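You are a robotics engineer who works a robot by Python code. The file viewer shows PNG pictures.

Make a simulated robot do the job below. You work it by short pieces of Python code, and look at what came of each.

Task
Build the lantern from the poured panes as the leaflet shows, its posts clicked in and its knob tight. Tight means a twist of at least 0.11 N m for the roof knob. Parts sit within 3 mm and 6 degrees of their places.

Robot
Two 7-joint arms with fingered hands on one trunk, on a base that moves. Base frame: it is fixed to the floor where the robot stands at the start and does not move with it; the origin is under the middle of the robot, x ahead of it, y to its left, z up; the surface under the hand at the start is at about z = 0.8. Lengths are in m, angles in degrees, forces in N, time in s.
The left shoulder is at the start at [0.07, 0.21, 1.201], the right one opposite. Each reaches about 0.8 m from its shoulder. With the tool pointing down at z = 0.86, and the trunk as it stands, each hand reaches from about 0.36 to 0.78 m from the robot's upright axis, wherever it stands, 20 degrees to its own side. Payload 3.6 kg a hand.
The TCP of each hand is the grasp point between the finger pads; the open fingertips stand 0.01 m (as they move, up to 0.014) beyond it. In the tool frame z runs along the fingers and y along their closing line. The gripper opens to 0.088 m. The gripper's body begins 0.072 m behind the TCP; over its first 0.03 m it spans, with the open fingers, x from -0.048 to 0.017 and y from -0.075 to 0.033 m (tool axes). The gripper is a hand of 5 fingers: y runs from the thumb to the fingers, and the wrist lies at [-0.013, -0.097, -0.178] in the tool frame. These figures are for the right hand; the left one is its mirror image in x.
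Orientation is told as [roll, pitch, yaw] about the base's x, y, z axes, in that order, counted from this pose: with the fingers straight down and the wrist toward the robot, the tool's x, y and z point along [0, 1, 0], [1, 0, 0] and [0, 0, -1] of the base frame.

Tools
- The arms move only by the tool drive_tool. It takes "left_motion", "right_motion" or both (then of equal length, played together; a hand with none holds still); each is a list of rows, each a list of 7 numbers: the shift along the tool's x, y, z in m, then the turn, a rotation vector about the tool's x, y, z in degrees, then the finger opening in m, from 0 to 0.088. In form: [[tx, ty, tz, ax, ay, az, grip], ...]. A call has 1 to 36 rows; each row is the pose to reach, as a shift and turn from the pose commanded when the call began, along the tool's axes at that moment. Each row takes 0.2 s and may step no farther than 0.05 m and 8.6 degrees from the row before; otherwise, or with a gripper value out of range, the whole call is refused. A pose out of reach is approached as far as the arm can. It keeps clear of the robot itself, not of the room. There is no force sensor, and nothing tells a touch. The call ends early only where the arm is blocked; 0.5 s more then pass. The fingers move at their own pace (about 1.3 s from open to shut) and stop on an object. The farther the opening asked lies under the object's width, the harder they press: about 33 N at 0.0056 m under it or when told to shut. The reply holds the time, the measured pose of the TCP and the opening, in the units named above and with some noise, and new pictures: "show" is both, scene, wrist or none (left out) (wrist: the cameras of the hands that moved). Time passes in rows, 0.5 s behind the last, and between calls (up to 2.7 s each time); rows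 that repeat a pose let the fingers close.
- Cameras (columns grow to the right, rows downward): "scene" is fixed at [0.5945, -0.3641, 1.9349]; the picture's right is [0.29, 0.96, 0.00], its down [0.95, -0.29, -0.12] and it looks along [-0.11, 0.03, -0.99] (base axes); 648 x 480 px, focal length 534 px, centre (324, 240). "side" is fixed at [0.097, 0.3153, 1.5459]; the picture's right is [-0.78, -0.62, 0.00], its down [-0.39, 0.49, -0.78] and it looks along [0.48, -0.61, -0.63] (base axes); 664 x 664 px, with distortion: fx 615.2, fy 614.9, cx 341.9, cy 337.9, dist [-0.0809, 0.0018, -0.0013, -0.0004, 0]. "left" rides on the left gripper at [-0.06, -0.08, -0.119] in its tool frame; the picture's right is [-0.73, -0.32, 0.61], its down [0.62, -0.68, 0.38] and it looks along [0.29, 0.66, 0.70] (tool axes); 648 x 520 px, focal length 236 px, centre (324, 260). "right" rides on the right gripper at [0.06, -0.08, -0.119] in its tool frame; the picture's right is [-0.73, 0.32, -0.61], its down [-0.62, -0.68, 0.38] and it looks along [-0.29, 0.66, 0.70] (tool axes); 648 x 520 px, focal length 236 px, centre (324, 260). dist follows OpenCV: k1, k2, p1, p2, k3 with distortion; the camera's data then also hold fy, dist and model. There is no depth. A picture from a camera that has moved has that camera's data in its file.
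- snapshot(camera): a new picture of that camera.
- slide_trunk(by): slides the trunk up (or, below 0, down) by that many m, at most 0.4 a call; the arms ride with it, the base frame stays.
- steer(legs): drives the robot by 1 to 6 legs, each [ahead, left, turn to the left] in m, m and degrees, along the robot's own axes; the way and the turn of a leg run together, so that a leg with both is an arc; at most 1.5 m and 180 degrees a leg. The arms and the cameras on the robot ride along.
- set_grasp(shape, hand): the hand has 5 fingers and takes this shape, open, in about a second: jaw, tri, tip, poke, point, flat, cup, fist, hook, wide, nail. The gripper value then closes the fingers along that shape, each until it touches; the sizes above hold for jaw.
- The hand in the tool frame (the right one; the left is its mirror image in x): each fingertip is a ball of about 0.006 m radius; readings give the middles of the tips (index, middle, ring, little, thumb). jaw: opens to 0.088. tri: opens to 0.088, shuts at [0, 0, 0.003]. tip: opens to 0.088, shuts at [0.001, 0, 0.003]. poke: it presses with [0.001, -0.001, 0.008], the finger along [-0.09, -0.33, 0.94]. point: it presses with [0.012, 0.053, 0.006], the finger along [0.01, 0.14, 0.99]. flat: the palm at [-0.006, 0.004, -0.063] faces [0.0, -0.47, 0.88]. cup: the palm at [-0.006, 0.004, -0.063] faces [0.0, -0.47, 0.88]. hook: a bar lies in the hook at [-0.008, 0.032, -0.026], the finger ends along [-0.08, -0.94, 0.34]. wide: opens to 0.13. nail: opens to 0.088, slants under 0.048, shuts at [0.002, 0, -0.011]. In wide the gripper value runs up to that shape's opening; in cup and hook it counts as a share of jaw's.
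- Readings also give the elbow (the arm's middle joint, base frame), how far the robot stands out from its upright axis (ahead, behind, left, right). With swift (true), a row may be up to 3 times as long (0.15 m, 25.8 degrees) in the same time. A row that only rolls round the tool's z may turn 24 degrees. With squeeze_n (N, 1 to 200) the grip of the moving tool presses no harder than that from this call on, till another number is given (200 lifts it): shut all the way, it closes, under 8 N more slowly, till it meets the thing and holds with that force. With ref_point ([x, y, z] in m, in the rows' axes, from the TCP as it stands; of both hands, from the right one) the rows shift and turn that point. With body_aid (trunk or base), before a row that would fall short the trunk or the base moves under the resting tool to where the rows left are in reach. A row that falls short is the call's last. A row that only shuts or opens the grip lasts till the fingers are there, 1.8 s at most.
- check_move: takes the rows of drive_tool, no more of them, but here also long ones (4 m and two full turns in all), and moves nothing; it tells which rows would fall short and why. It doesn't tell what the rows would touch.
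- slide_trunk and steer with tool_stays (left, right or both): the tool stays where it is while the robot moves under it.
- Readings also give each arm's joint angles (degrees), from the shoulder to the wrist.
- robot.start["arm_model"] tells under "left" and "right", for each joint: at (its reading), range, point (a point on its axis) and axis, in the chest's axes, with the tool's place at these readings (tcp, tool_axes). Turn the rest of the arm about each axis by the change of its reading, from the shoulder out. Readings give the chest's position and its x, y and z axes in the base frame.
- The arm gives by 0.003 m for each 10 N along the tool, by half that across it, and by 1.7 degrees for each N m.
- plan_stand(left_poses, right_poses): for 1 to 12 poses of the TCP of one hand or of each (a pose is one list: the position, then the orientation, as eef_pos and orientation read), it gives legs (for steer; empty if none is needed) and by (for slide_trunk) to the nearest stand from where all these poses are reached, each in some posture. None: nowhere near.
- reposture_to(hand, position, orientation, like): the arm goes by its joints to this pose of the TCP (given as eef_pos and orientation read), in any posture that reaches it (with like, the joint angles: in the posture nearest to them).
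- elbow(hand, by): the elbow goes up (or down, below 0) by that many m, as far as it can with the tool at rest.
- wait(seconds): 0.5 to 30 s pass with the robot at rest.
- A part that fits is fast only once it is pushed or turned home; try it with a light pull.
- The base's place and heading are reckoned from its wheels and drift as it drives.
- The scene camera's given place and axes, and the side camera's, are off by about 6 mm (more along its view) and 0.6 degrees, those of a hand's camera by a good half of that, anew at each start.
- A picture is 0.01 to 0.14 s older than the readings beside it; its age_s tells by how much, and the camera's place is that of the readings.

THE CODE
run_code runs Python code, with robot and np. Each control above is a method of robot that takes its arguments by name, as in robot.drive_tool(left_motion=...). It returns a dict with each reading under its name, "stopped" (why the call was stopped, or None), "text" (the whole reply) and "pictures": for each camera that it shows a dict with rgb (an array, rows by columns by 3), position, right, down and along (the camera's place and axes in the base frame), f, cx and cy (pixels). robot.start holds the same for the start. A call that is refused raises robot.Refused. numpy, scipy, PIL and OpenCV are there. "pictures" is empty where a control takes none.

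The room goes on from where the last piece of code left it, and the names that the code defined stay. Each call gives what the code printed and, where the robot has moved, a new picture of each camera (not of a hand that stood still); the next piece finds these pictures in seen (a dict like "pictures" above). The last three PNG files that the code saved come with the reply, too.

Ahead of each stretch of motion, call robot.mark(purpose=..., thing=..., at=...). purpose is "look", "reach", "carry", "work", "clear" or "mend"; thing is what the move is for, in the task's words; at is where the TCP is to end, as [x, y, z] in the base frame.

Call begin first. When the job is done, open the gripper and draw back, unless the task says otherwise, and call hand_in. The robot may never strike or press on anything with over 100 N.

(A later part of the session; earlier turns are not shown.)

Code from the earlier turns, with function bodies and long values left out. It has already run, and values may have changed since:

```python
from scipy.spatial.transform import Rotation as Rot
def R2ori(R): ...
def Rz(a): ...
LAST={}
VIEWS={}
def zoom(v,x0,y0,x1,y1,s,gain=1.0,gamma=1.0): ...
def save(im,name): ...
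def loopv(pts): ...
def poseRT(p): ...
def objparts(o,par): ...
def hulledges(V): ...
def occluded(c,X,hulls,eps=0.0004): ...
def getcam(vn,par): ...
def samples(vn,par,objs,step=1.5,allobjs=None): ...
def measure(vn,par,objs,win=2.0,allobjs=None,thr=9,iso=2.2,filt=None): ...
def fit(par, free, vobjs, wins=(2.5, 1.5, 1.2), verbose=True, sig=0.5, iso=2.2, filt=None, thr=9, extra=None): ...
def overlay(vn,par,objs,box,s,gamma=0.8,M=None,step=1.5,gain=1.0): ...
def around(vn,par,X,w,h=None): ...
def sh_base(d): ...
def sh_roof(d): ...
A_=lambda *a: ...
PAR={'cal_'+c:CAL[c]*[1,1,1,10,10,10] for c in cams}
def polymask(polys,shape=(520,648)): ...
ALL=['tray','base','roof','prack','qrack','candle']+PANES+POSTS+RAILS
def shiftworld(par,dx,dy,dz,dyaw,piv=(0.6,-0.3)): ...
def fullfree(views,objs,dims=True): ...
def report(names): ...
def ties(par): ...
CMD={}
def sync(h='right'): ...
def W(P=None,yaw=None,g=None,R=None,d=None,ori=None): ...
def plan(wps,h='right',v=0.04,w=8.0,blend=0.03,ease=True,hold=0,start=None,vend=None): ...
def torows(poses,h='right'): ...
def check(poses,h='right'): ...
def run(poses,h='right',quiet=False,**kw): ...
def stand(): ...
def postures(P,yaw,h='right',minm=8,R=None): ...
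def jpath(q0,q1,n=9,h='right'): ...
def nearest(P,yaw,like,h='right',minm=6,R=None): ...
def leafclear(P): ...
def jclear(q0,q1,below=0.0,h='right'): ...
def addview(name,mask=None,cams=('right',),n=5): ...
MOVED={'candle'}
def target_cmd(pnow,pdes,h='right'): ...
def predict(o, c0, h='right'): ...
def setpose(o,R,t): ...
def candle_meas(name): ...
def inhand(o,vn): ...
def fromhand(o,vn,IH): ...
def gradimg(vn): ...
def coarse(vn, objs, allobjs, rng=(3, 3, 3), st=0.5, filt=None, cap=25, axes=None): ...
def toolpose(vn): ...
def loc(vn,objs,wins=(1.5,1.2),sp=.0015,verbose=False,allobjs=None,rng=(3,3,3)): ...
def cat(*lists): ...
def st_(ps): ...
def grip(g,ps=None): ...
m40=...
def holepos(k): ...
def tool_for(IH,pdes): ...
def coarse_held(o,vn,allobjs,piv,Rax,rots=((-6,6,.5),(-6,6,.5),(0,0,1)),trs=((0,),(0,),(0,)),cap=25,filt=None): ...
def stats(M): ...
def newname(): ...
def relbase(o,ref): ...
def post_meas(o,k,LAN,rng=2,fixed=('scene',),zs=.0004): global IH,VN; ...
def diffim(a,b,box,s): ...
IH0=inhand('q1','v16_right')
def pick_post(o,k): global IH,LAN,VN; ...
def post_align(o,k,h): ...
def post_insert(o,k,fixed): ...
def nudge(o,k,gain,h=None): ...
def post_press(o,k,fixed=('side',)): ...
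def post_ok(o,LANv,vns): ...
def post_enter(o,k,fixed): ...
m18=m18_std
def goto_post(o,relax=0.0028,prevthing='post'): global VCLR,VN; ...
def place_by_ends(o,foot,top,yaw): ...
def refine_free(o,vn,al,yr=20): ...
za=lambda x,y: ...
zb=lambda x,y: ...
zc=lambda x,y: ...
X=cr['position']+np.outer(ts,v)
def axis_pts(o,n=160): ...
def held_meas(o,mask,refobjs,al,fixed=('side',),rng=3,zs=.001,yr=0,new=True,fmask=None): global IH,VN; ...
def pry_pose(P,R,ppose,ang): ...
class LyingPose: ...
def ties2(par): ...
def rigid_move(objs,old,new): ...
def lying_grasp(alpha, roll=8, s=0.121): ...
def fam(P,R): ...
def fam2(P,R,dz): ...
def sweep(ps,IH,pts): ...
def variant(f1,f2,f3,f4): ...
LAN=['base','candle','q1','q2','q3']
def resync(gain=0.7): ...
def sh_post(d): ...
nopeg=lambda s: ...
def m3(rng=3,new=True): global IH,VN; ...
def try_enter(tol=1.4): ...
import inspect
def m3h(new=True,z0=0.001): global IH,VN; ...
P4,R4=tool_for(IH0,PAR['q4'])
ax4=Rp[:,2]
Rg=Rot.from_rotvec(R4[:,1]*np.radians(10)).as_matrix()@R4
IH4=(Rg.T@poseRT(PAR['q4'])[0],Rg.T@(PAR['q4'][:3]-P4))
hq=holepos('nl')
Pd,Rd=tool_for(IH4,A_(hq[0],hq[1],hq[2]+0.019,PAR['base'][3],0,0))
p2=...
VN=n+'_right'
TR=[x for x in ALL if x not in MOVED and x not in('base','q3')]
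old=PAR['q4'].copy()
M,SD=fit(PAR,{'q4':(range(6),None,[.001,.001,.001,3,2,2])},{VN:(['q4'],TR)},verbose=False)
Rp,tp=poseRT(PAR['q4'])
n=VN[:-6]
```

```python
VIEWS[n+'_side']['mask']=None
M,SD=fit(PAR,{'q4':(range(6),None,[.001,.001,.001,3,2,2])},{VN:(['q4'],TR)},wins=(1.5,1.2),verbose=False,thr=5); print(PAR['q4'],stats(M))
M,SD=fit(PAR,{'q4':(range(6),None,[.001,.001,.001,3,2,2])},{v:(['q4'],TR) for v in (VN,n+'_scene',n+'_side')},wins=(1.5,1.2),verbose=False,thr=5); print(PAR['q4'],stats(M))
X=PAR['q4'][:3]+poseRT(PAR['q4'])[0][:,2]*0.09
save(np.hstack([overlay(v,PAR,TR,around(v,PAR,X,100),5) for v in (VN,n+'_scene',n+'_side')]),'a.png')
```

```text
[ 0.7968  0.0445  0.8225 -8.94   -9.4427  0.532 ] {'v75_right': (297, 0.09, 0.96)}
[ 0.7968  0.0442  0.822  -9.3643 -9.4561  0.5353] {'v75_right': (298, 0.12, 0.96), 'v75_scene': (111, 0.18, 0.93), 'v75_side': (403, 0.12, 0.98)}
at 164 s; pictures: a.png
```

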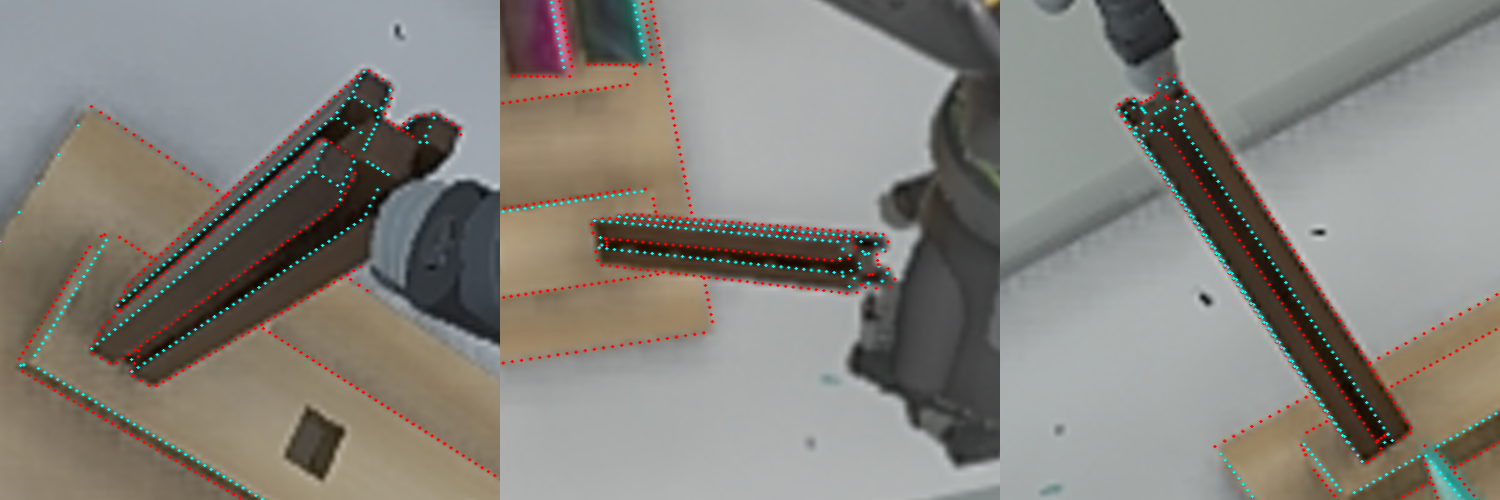

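```python
import re,ast
def tips(n=12):
    out=[]; rs=np.random.RandomState(1); c=CMD['right']
    for i in range(n):
        d=rs.uniform(-0.004,0.004,3)
        t=check([(c['P']+d,c['R'],c['g'])]); T=np.array(ast.literal_eval(re.search(r'\(base frame\): (\[\[.*?\]\])',t).group(1)))
        out.append((T-c['P']-d)@c['R'])
    return np.mean(out,0)
print(np.round(tips()*1000,1))
```

```text
[[  7.1  25.1   3.7]
 [ -6.6  24.1   2.7]
 [-20.9  -7.6 -47.2]
 [-31.   -8.7 -52.2]
 [ -0.  -28.7   1.5]]
at 164 s; pictures: scene, side
```

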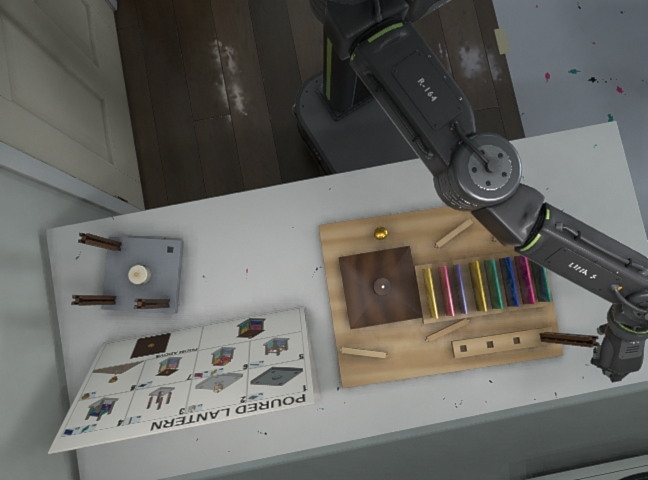

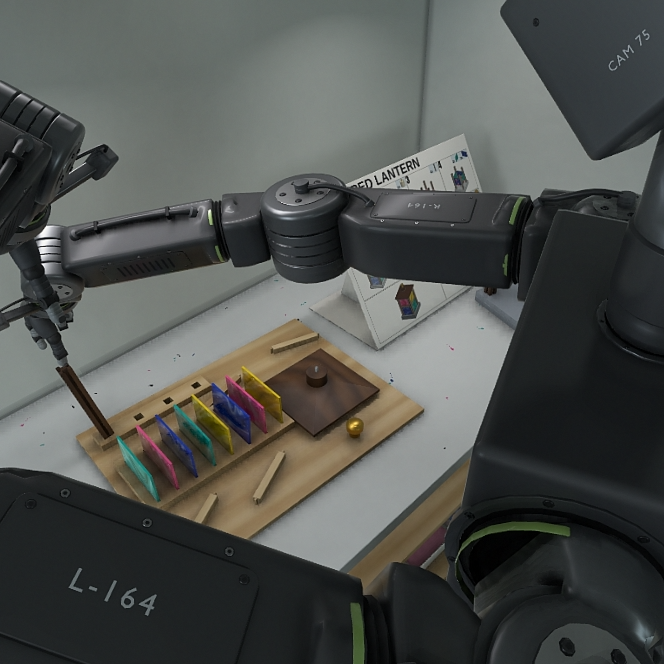

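```python
P4,R4=tool_for(IH0,PAR['q4']); Rg=Rot.from_rotvec(R4[:,1]*np.radians(10)).as_matrix()@R4
off=toolpose(VN)[0]-CMD['right']['P']
P=P4+Rg@A_(-0.0007,-0.0013,0)-off*0.5
print(P,R2ori(Rg))
p1=plan([W(P,R=Rg,g=0.034)],v=0.02); p1+=grip(0.0125,p1)
print(check(p1).split('\n')[0])
r=run(p1)
n=newname(); addview(n,m18,('right','scene','side'),n=4); VN=n+'_right'
loc(VN,[x for x in TR if x!='q4'],allobjs=TR)
for c in ('scene','side'):
    v=n+'_'+c; PAR['v_'+v]=PAR['v_v13_'+c].copy(); VIEWS[v]['mask']=None
Rp,tp=poseRT(PAR['q4']); print(coarse_held('q4',VN,TR,tp,Rp,rots=((-3,3,.25),(-3,3,.25),(-3,3,3))))
M,SD=fit(PAR,{'q4':(range(6),None,[.001,.001,.001,3,2,2])},{v:(['q4'],TR) for v in (VN,n+'_scene',n+'_side')},wins=(1.5,1.2),verbose=False,thr=5); print(PAR['q4'],stats(M))
IH=inhand('q4',VN); print(IH, 'axis at tips',np.round((IH[1]+IH[0][:,2]*0.135)*1000,1))
save(zoom(VIEWS[VN],230,210,400,390,6,1.5,0.7),'a.png')
print(np.round(tips(6)*1000,1))
```

```text
[0.8046 0.0648 0.9582] [ 0.3852 -1.038  -8.1048]
every row is in reach
t 166.5 pos [0.8025 0.0648 0.9581] [0.4, -0.8, -8.0] err mm [-2.1 -0.  -0.1] deg [0.  0.2 0.1] w 0.0148 q [80, 4, -96, 38, 53, -60, 71] cz 1.2527
 loc v76_right n 1337 med 0.09 inl 0.93 [ 0.1 -0.9 -0.3] [-0.1  -0.11  0.03]
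(array([0.25, 1.5 , 0.  , 0.  , 0.  , 0.  ]), np.float64(17.4589827186428))
[  0.7964   0.0443   0.8228 -10.2558  -9.2463   1.7988] {'v76_right': (336, 0.2, 0.91), 'v76_scene': (67, 0.24, 0.84), 'v76_side': (390, 0.11, 0.96)}
(array([[-0.0427,  0.9852,  0.1661],
       [ 0.9981,  0.0346,  0.0513],
       [ 0.0448,  0.168 , -0.9848]]), array([-0.0215, -0.0053,  0.1344])) axis at tips [1.  1.7 1.5]
[[  4.2  11.5   2.6]
 [ -4.8  10.9   1.7]
 [-21.   -7.8 -51.3]
 [-30.1  -8.8 -56.4]
 [  1.1 -11.9   0.6]]
at 166 s; pictures: scene, right, side, a.png
```

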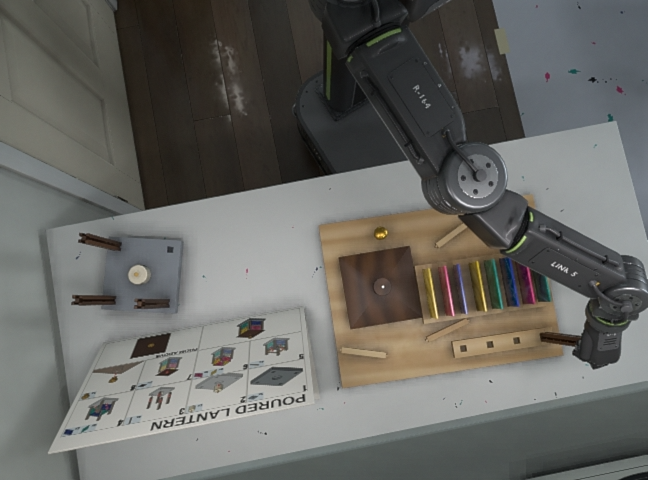

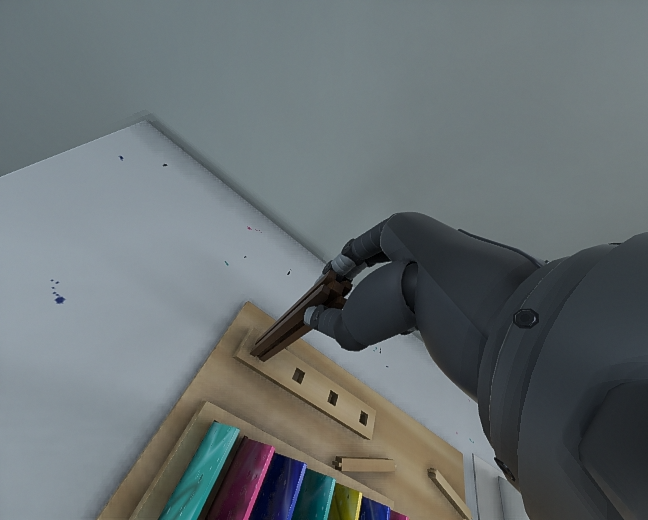

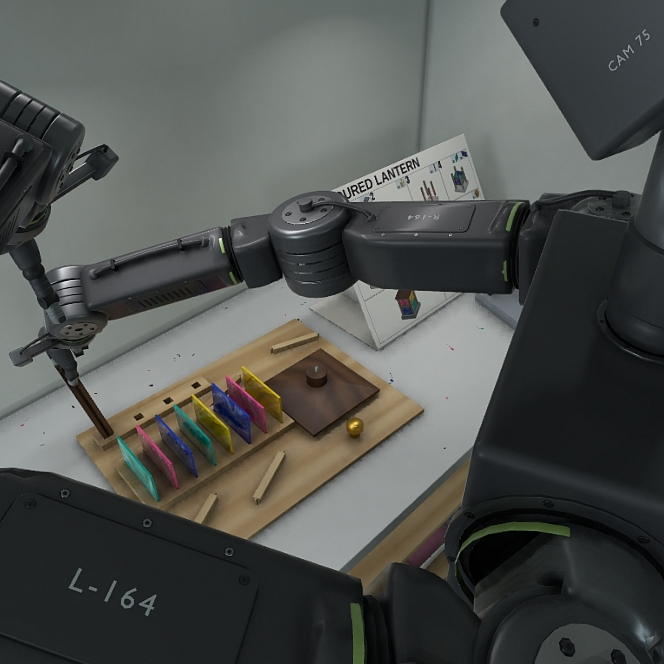

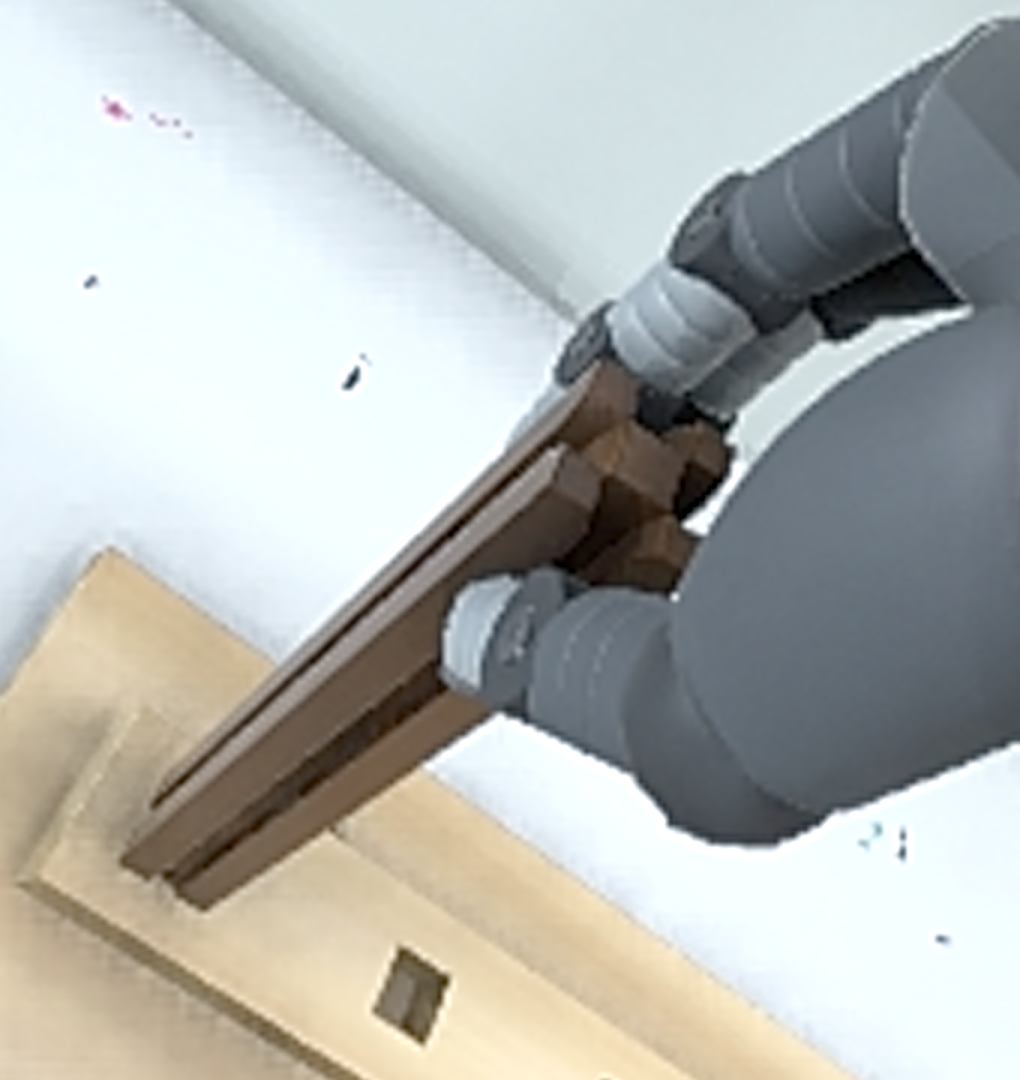

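```python
hq=holepos('nl'); MOVED.add('q4'); ax4=poseRT(PAR['q4'])[0][:,2]
IHc=(IH[0],IH[1]+[0,-0.0015,0])
Pd,Rd=tool_for(IHc,A_(hq[0],hq[1],hq[2]+0.012+0.008,PAR['base'][3],0,0)); print(Pd,R2ori(Rd))
P=CMD['right']['P']
p1=plan([W(d=(ax4*0.6+A_(0,0,0.4))*0.028)],v=0.01,ease=False)
p2=plan([W(P+[-0.025,-0.015,0.08]),W([0.63,-0.27,1.05],ori=(6,-2,-12)),W([0.50,-0.46,1.03],R=Rd),W(Pd+[0.008,0.03,0.025],R=Rd),W(Pd,R=Rd)],blend=0.02,start=st_(p1))
txt=check(p1+p2+plan([W(d=[0,0,-0.03])],start=st_(p2))); print(len(p1+p2),txt.split('\n')[0]); assert txt.startswith('every')
robot.mark(purpose='carry',thing='post',at=list(Pd+[0,0,-0.02]))
run(p1)
n=newname(); addview(n,m18,('right','side'),n=2); VN=n+'_right'; print(LAST['right_width'])
```

```text
[ 0.4054 -0.6368  0.9806] [  9.5734  -2.9409 -18.0762]
27 every row is in reach
t 167.8 pos [0.8033 0.0678 0.9858] [0.4, -0.8, -8.0] err mm [-2.3  0.4 -0.1] deg [0.  0.2 0.1] w 0.0148 q [83, 5, -95, 40, 54, -63, 70] cz 1.2527
0.0148
at 168 s; pictures: scene, right, side
```

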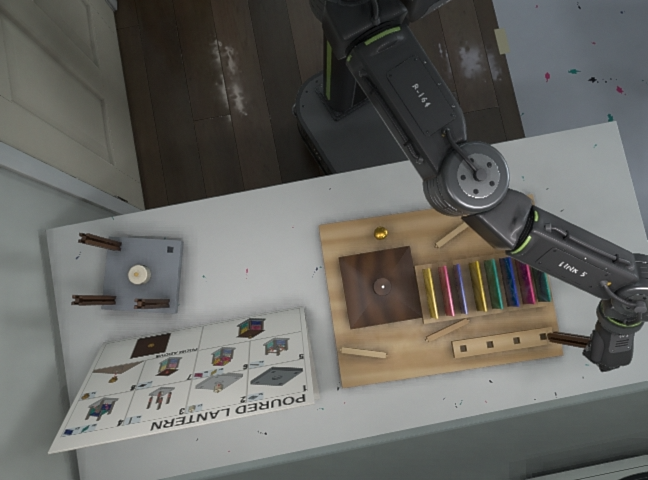

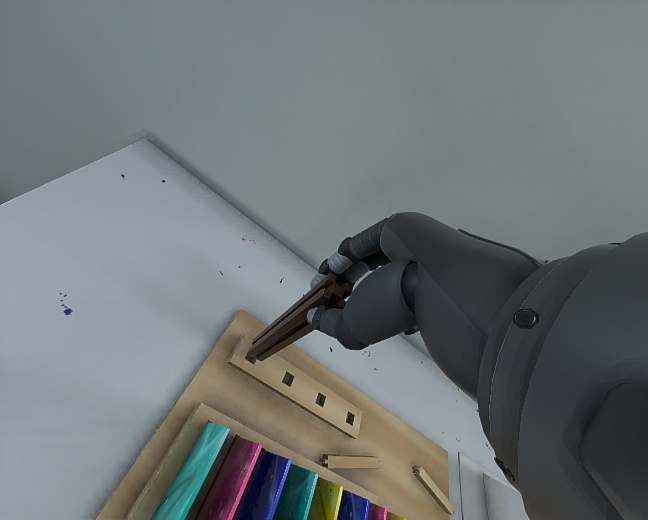

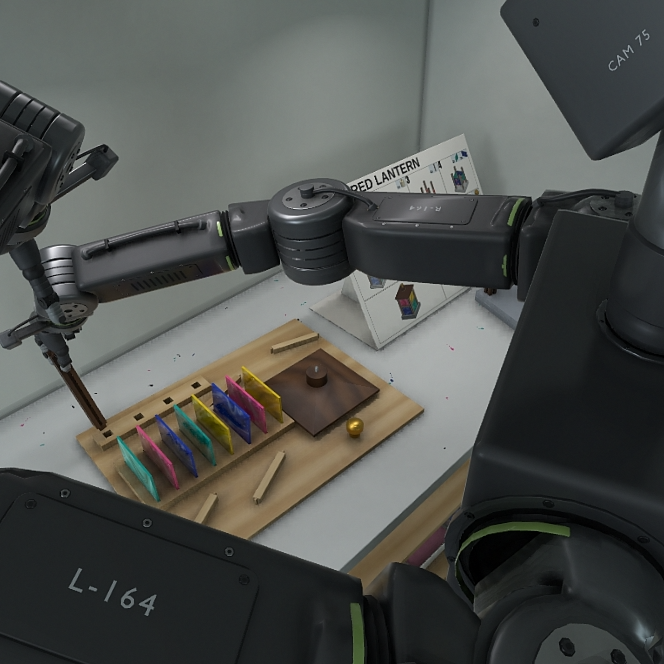

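```python
TR=[x for x in ALL if x not in MOVED and x not in('base','q3')]
PAR['v_'+VN[:-6]+'_side']=PAR['v_v13_side'].copy()
held_meas('q4',m18,TR,TR+['q4'],fixed=('side',),rng=4,new=False)
Pd,Rd=tool_for(IH,A_(hq[0],hq[1],hq[2]+0.012+0.008,PAR['base'][3],0,0)); print(Pd,R2ori(Rd))
p2=plan([W(P+[-0.025,-0.015,0.08]),W([0.63,-0.27,1.05],ori=(6,-2,-12)),W([0.50,-0.46,1.03],R=Rd),W(Pd+[0.008,0.03,0.025],R=Rd),W(Pd,R=Rd)],blend=0.02)
txt=check(p2+plan([W(d=[0,0,-0.03])],start=st_(p2))); print(len(p2),txt.split('\n')[0]); assert txt.startswith('every')
run(p2); LAN=LAN+['q4']
post_meas('q4','nl',LAN,rng=4.5,fixed=('scene',),zs=.001)
save(overlay(VN,PAR,LAN,(150,200,450,480),4),'a.png')
```

```text
loc v77_right n 1417 med 0.10 inl 0.94 [ 0.3 -0.7  0.2] [-0.03 -0.18  0.01]
  q4 [0.7973 0.0507 0.8506] [-5.3 -7.7  2.1] inhand [-18.3  -6.  134.8] {'v77_right': (377, 0.13, 0.97), 'v77_side': (172, 0.24, 0.78)} tool-cmd [-1.7 -0.  -0.3]
[ 0.4057 -0.6365  0.9804] [  8.1033  -2.5217 -23.0277]
24 every row is in reach
t 173.8 pos [ 0.4047 -0.635   0.9803] [8.2, -2.2, -23.0] err mm [-1.   1.5 -0.1] deg [0.2 0.3 0. ] w 0.0109 q [91, 138, -108, 98, 100, -34, -7] cz 1.2514
 loc v78_right n 190 med 0.08 inl 0.95 [ 0.8 -0.2  0.4] [ 0.02  0.02 -0.05]
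 post [-7.59  6.76 20.65] yaw -1.0 lean(top toward x,y) [ 1.47 -2.52] inhand [-12.5 -11.8 134.8] {'v78_right': (391, 0.15, 0.94), 'v78_scene': (89, 0.14, 0.92)} tool-cmd [-1.4  1.3  0.1]
at 174 s; pictures: scene, right, side, a.png
```

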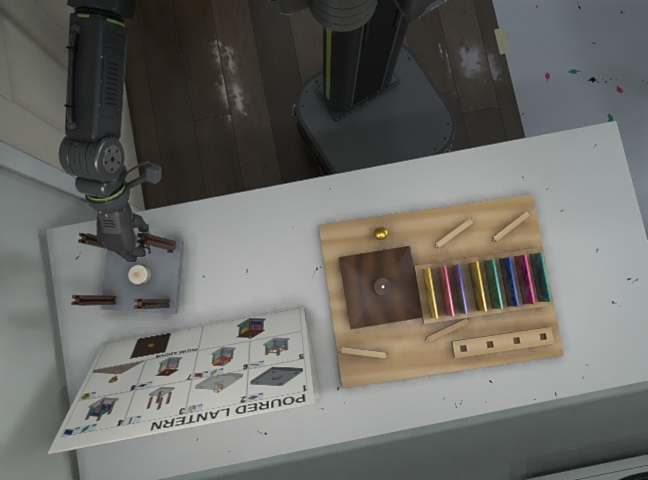

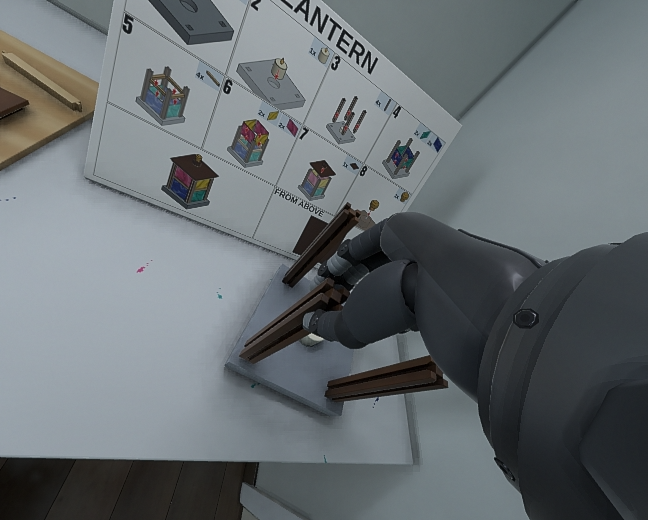

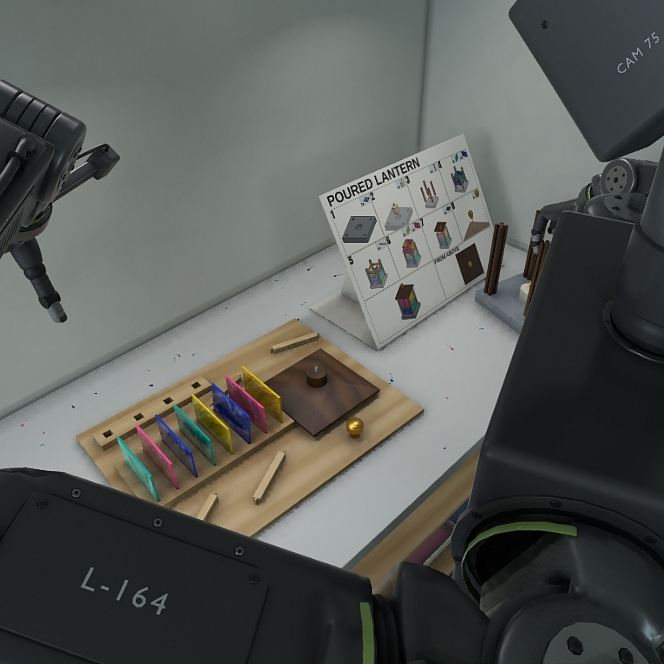

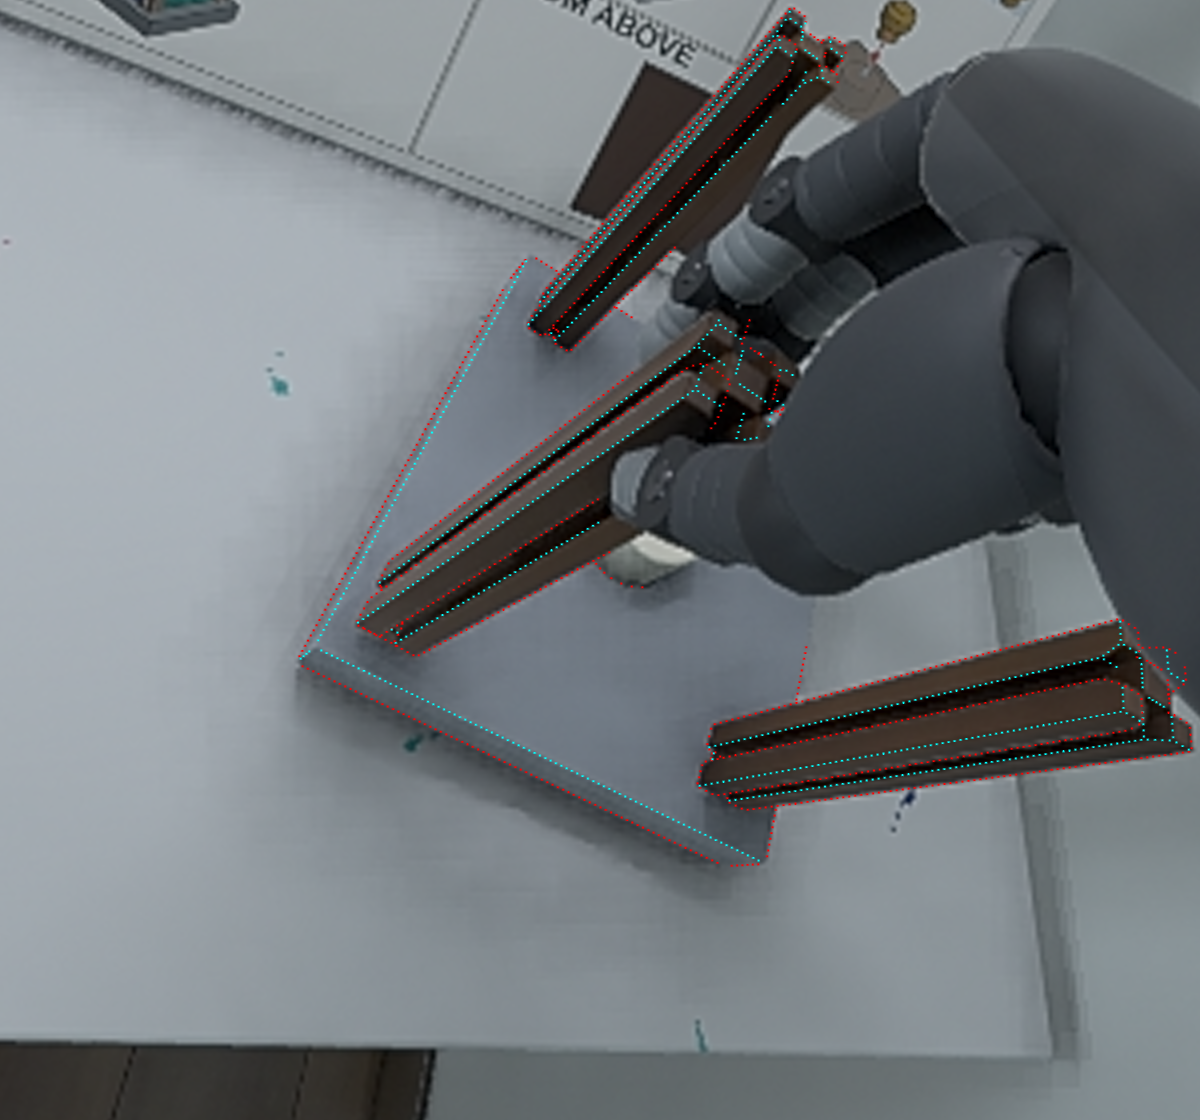

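```python
print(np.round(tips(4)*1000,1))
def pm4(rng=3,zs=.0008):
    global IH,VN
    n=newname(); addview(n,m18,('right','scene'),n=4); VN=vn=n+'_right'
    fromhand('q4',vn,IH); loc(vn,['base','q2','q3'],allobjs=LAN); fromhand('q4',vn,IH); Pt,Rt=toolpose(vn)
    g,s=coarse_held('q4',vn,LAN,Pt,Rt,rots=((-rng,rng,.3),(-rng,rng,.3),(0,0,1)),trs=((-1,0,1),(-1,0,1),(0,)))
    v=n+'_scene'; VIEWS[v]['mask']=None; PAR['v_'+v]=PAR['v_v13_scene'].copy()
    M,SD=fit(PAR,{'q4':(range(6),None,[.002,.002,zs,2,1,1])},{vn:(['q4'],LAN)},wins=(1.5,1.2),verbose=False,thr=6)
    M,SD=fit(PAR,{'q4':(range(6),None,[.002,.002,zs,2,1,1])},{x:(['q4'],LAN) for x in (vn,v)},wins=(1.3,1.2),verbose=False,thr=6)
    IH=inhand('q4',vn); print(' post',*relbase('q4',hq),'inhand',np.round(IH[1]*1000,1),stats(M),'tool-cmd',np.round((Pt-CMD['right']['P'])*1000,1))
run(post_align('q4','nl',0.0025)); pm4()
```

```text
[[  6.2  11.7   3.2]
 [ -7.6  11.4   3.2]
 [-21.9  -5.6 -47.9]
 [-30.5  -5.9 -52.9]
 [ -0.5 -12.1   2.2]]
t 174.9 pos [ 0.4096 -0.6372  0.9765] [6.0, -3.8, -21.8] err mm [0.3 1.4 1.9] deg [0.4 0.2 0.1] w 0.0109 q [92, 138, -109, 98, 97, -32, -8] cz 1.2514
 loc v79_right n 1055 med 0.15 inl 0.92 [-0.4  0.6  0.6] [ 0.06  0.08 -0.02]
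 post [ 0.89  1.   15.04] yaw -0.1 lean(top toward x,y) [ 0.11 -0.4 ] inhand [-12.  -12.2 134.7] {'v79_right': (397, 0.16, 0.91), 'v79_scene': (74, 0.2, 0.88)} tool-cmd [0.  0.6 0.4]
at 175 s; pictures: scene, right, side
```

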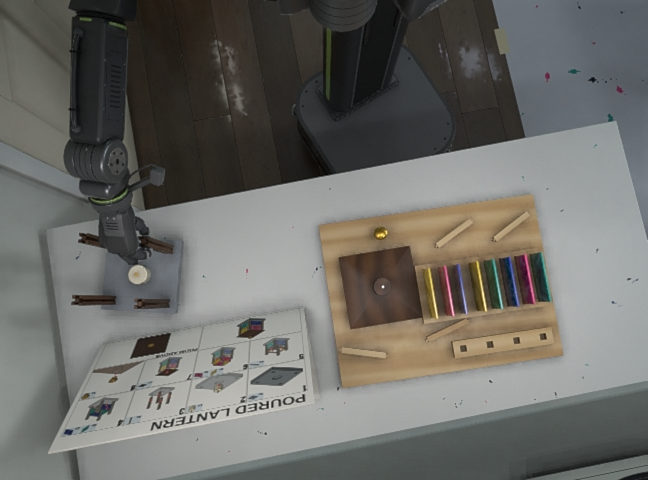

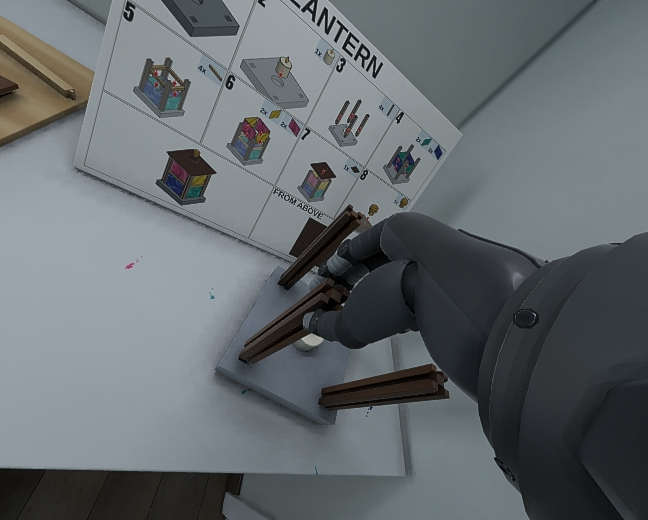

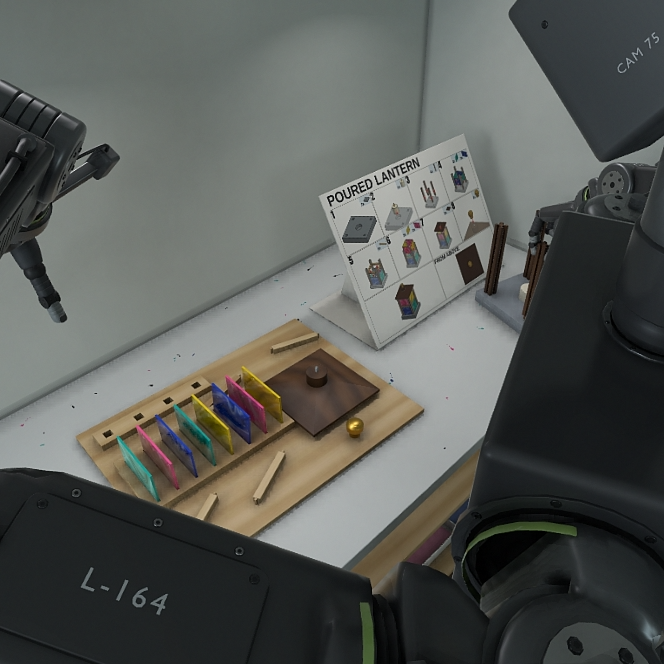

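```python
ps=nudge('q4','nl',0.7,0.0012); ps+=plan([W(d=[0,0,-0.0045])],v=0.0015,ease=False,start=st_(ps))
run(ps); pm4(zs=.0012)
```

```text
t 176.2 pos [ 0.4091 -0.6398  0.9679] [6.0, -3.8, -21.8] err mm [ 0.6 -0.8 -0.4] deg [0.4 0.2 0.1] w 0.0109 q [93, 138, -111, 97, 98, -31, -9] cz 1.2514
 loc v80_right n 1090 med 0.15 inl 0.90 [-0.3  0.2 -1.1] [ 0.03 -0.   -0.09]
 post [ 0.11 -0.37  6.52] yaw -0.0 lean(top toward x,y) [ 0.74 -0.84] inhand [-11.2 -13.5 135.7] {'v80_right': (407, 0.15, 0.93), 'v80_scene': (75, 0.15, 0.89)} tool-cmd [ 0.6 -1.4 -0.8]
at 176 s; pictures: scene, right, side
```

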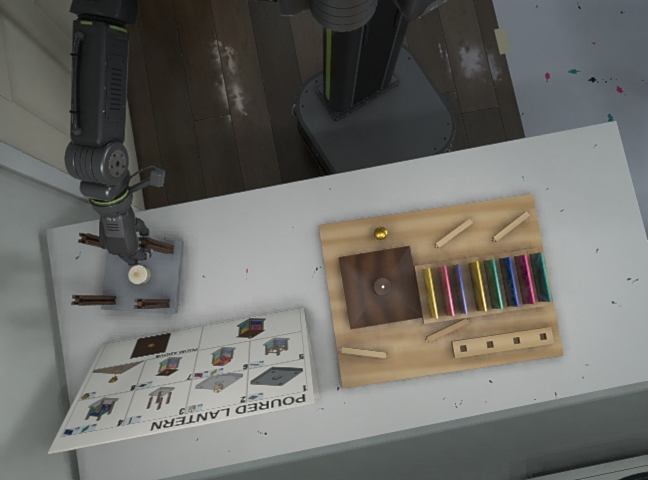

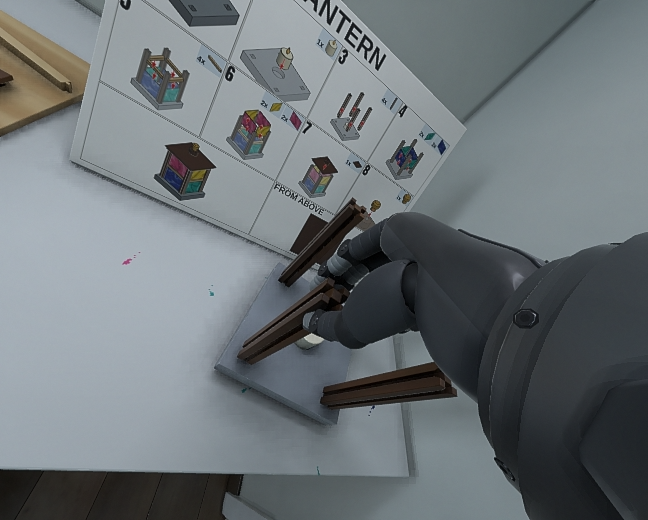

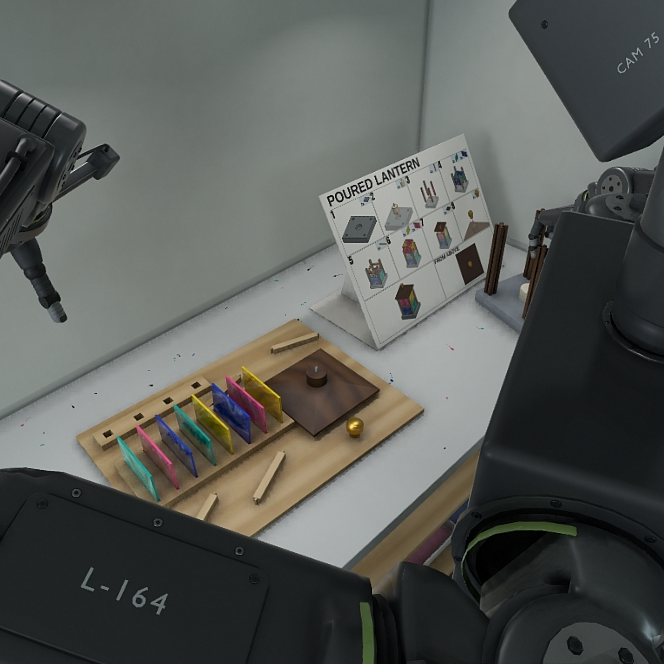

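```python
robot.mark(purpose='work',thing='post',at=list(CMD['right']['P']+[0,0,-0.0065]))
d=Rz(PAR['base'][3])@A_(-1.2,1.3,0)*1e-3
ps=plan([W(d=d+[0,0,-0.003])],v=0.002,ease=False); ps+=plan([W(d=[0,0,-0.0105])],v=0.003,ease=False,hold=1,start=st_(ps))
run(ps); pm4(zs=.003); print(toolpose(VN)[0], np.round(tips(3)*1000,1))
```

```text
t 177.7 pos [ 0.4095 -0.6382  0.9556] [6.0, -3.8, -21.8] err mm [ 1.7 -0.8  0.8] deg [0.4 0.2 0.1] w 0.012 q [94, 137, -113, 97, 97, -30, -9] cz 1.2524
 loc v81_right n 1088 med 0.14 inl 0.95 [-0.4  0.3 -0.4] [-0.1  -0.1  -0.05]
 post [ 0.2  -0.24 -5.23] yaw -0.3 lean(top toward x,y) [-0.03  0.02] inhand [-12.7 -12.2 135.8] {'v81_right': (366, 0.12, 0.95), 'v81_scene': (60, 0.22, 0.85)} tool-cmd [ 0.6 -1.1  1.2]
[ 0.4084 -0.6385  0.9559] [[  6.4  11.6   3.2]
 [ -7.6  11.7   3.2]
 [-21.6  -5.2 -47.8]
 [-30.6  -6.1 -52.8]
 [ -0.2 -12.3   2.2]]
at 178 s; pictures: scene, right, side
```

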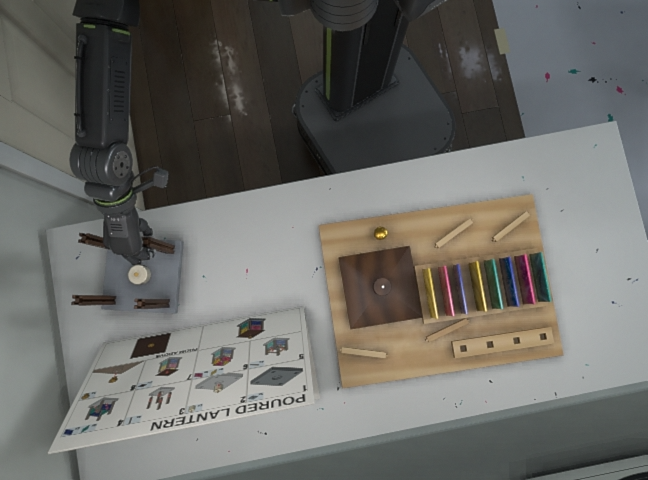

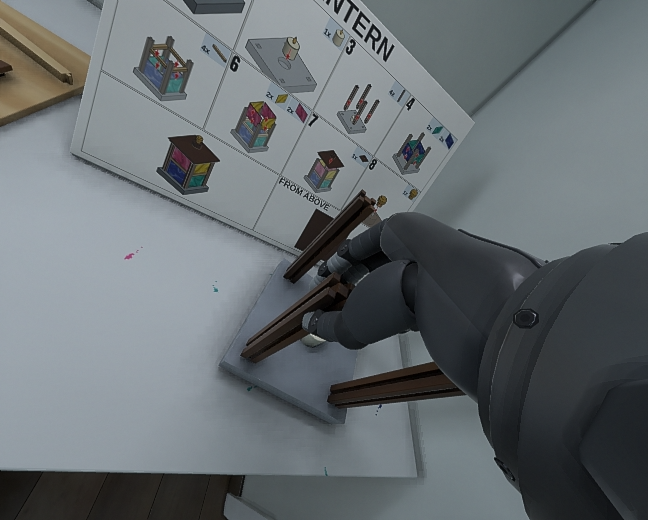

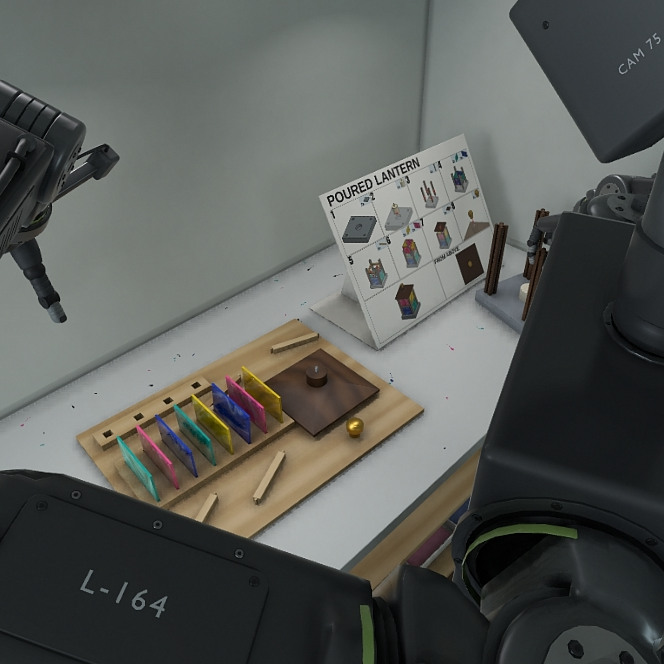

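```python
def topz(o,k,vn,zs=np.arange(-3,8.1,.25),mask=None):
    h=holepos(k); best=[]
    old=VIEWS[vn]['mask']
    if mask is not None: VIEWS[vn]['mask']=mask
    PAR[o][2]=h[2]+0.001; Rp,tp=poseRT(PAR[o])
    g,s=coarse_held(o,vn,LAN,tp,Rp,rots=((0,0,1),)*3,trs=((0,),(0,),zs-1))
    M,SD=fit(PAR,{o:(range(6),None,[.001,.001,.002,2,1,1])},{vn:([o],LAN)},wins=(1.3,1.2),verbose=False,thr=6)
    VIEWS[vn]['mask']=old
    print(g,*relbase(o,h),stats(M),np.round(SD[o][:3]*1000,2))
topz('q4','nl',VN)
save(np.hstack([zoom(VIEWS['v80_right'],290,260,370,340,8,1.5,.7),overlay(VN,PAR,LAN,(290,260,370,340),8,0.7,gain=1.5)]),'a.png')
v=VN[:-6]+'_scene'
save(np.hstack([overlay(v,PAR,LAN,around(v,PAR,hq+[0,0,.05],80),8,0.7),overlay(VN,PAR,LAN,around(VN,PAR,hq,80),8,0.7,gain=1.5)]),'b.png')
```

```text
[ 0.      0.      0.      0.      0.     -0.0003] [-0.25 -0.01  1.42] yaw -0.2 lean(top toward x,y) [ 0.07 -0.03] {'v81_right': (413, 0.12, 0.96)} [0.17 0.2  0.58]
at 178 s; pictures: a.png, b.png
```

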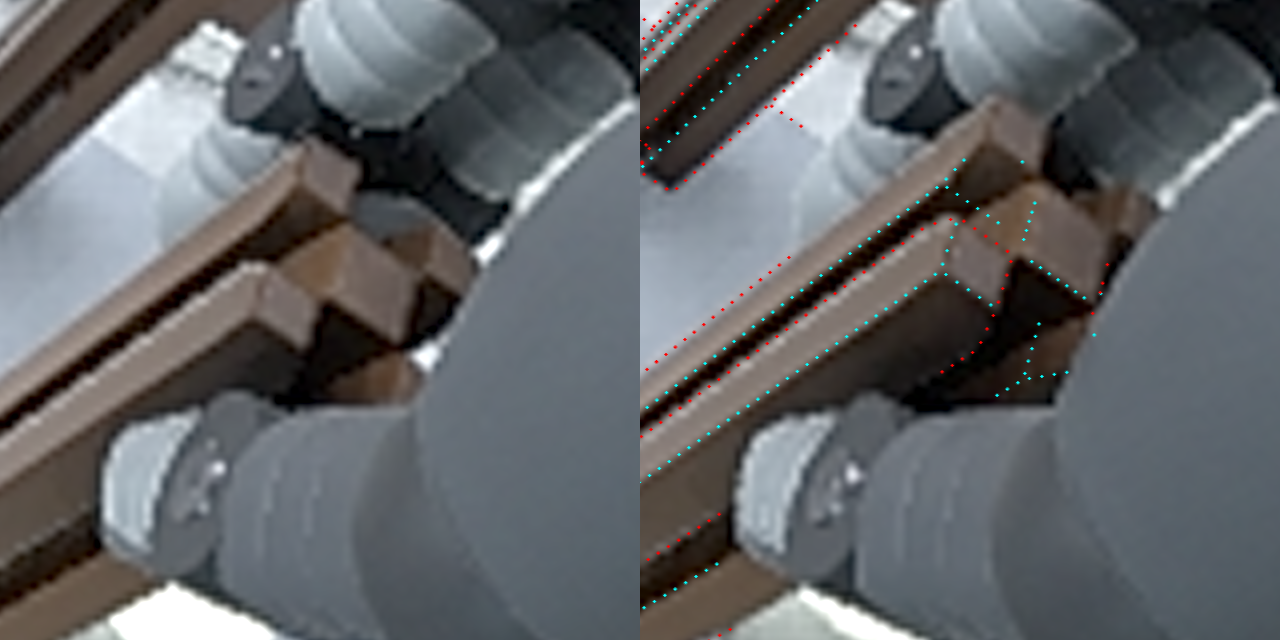

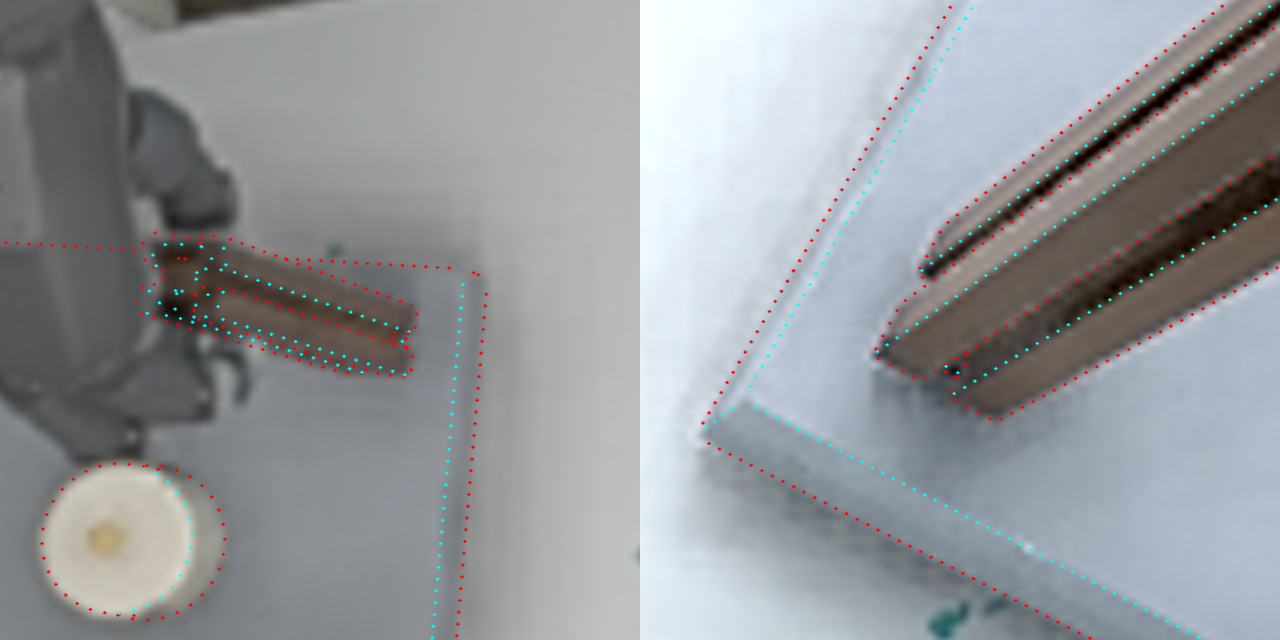

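```python
IH=inhand('q4',VN); print(np.round(IH[1]*1000,1)); VP=VN
ps=grip(0.0); ps+=plan([W(d=[-0.0005,0.0003,-0.0052])],v=0.002,ease=False,hold=1,start=st_(ps))
run(ps,squeeze_n=16)
n=newname(); addview(n,m18,('right',),n=5); VN=n+'_right'; loc(VN,['base','q2','q3'],allobjs=LAN)
topz('q4','nl',VN); print('tool-cmd',np.round((toolpose(VN)[0]-CMD['right']['P'])*1000,1),np.round(inhand('q4',VN)[1]*1000,1), np.round(tips(3)*1000,1))
save(np.hstack([overlay(v,PAR,LAN,(290,260,370,340),8,0.7,gain=1.5) for v in (VP,VN)]),'a.png')
```

```text
[-11.8 -12.2 129.2]
t 179.1 pos [ 0.407  -0.6357  0.9546] [5.8, -4.0, -21.8] err mm [-0.3  1.4  5. ] deg [0.2 0.1 0.1] w 0.0103 q [94, 137, -113, 97, 97, -29, -9] cz 1.2518
 loc v82_right n 1086 med 0.14 inl 0.96 [ 0.7  0.3 -1.1] [-0.1  -0.08 -0.1 ]
[0. 0. 0. 0. 0. 0.] [-0.33  0.08  1.41] yaw -0.2 lean(top toward x,y) [0.05 0.06] {'v82_right': (398, 0.12, 0.98)} [0.17 0.2  0.59]
tool-cmd [ 0.1 -0.4  4.5] [-11.9 -11.1 127.4] [[  7.5  10.7   3.1]
 [ -8.3  11.6   2.2]
 [-21.9  -5.3 -54.1]
 [-31.9  -4.4 -59. ]
 [ -0.5  -9.5   2.2]]
at 179 s; pictures: scene, side, a.png
```

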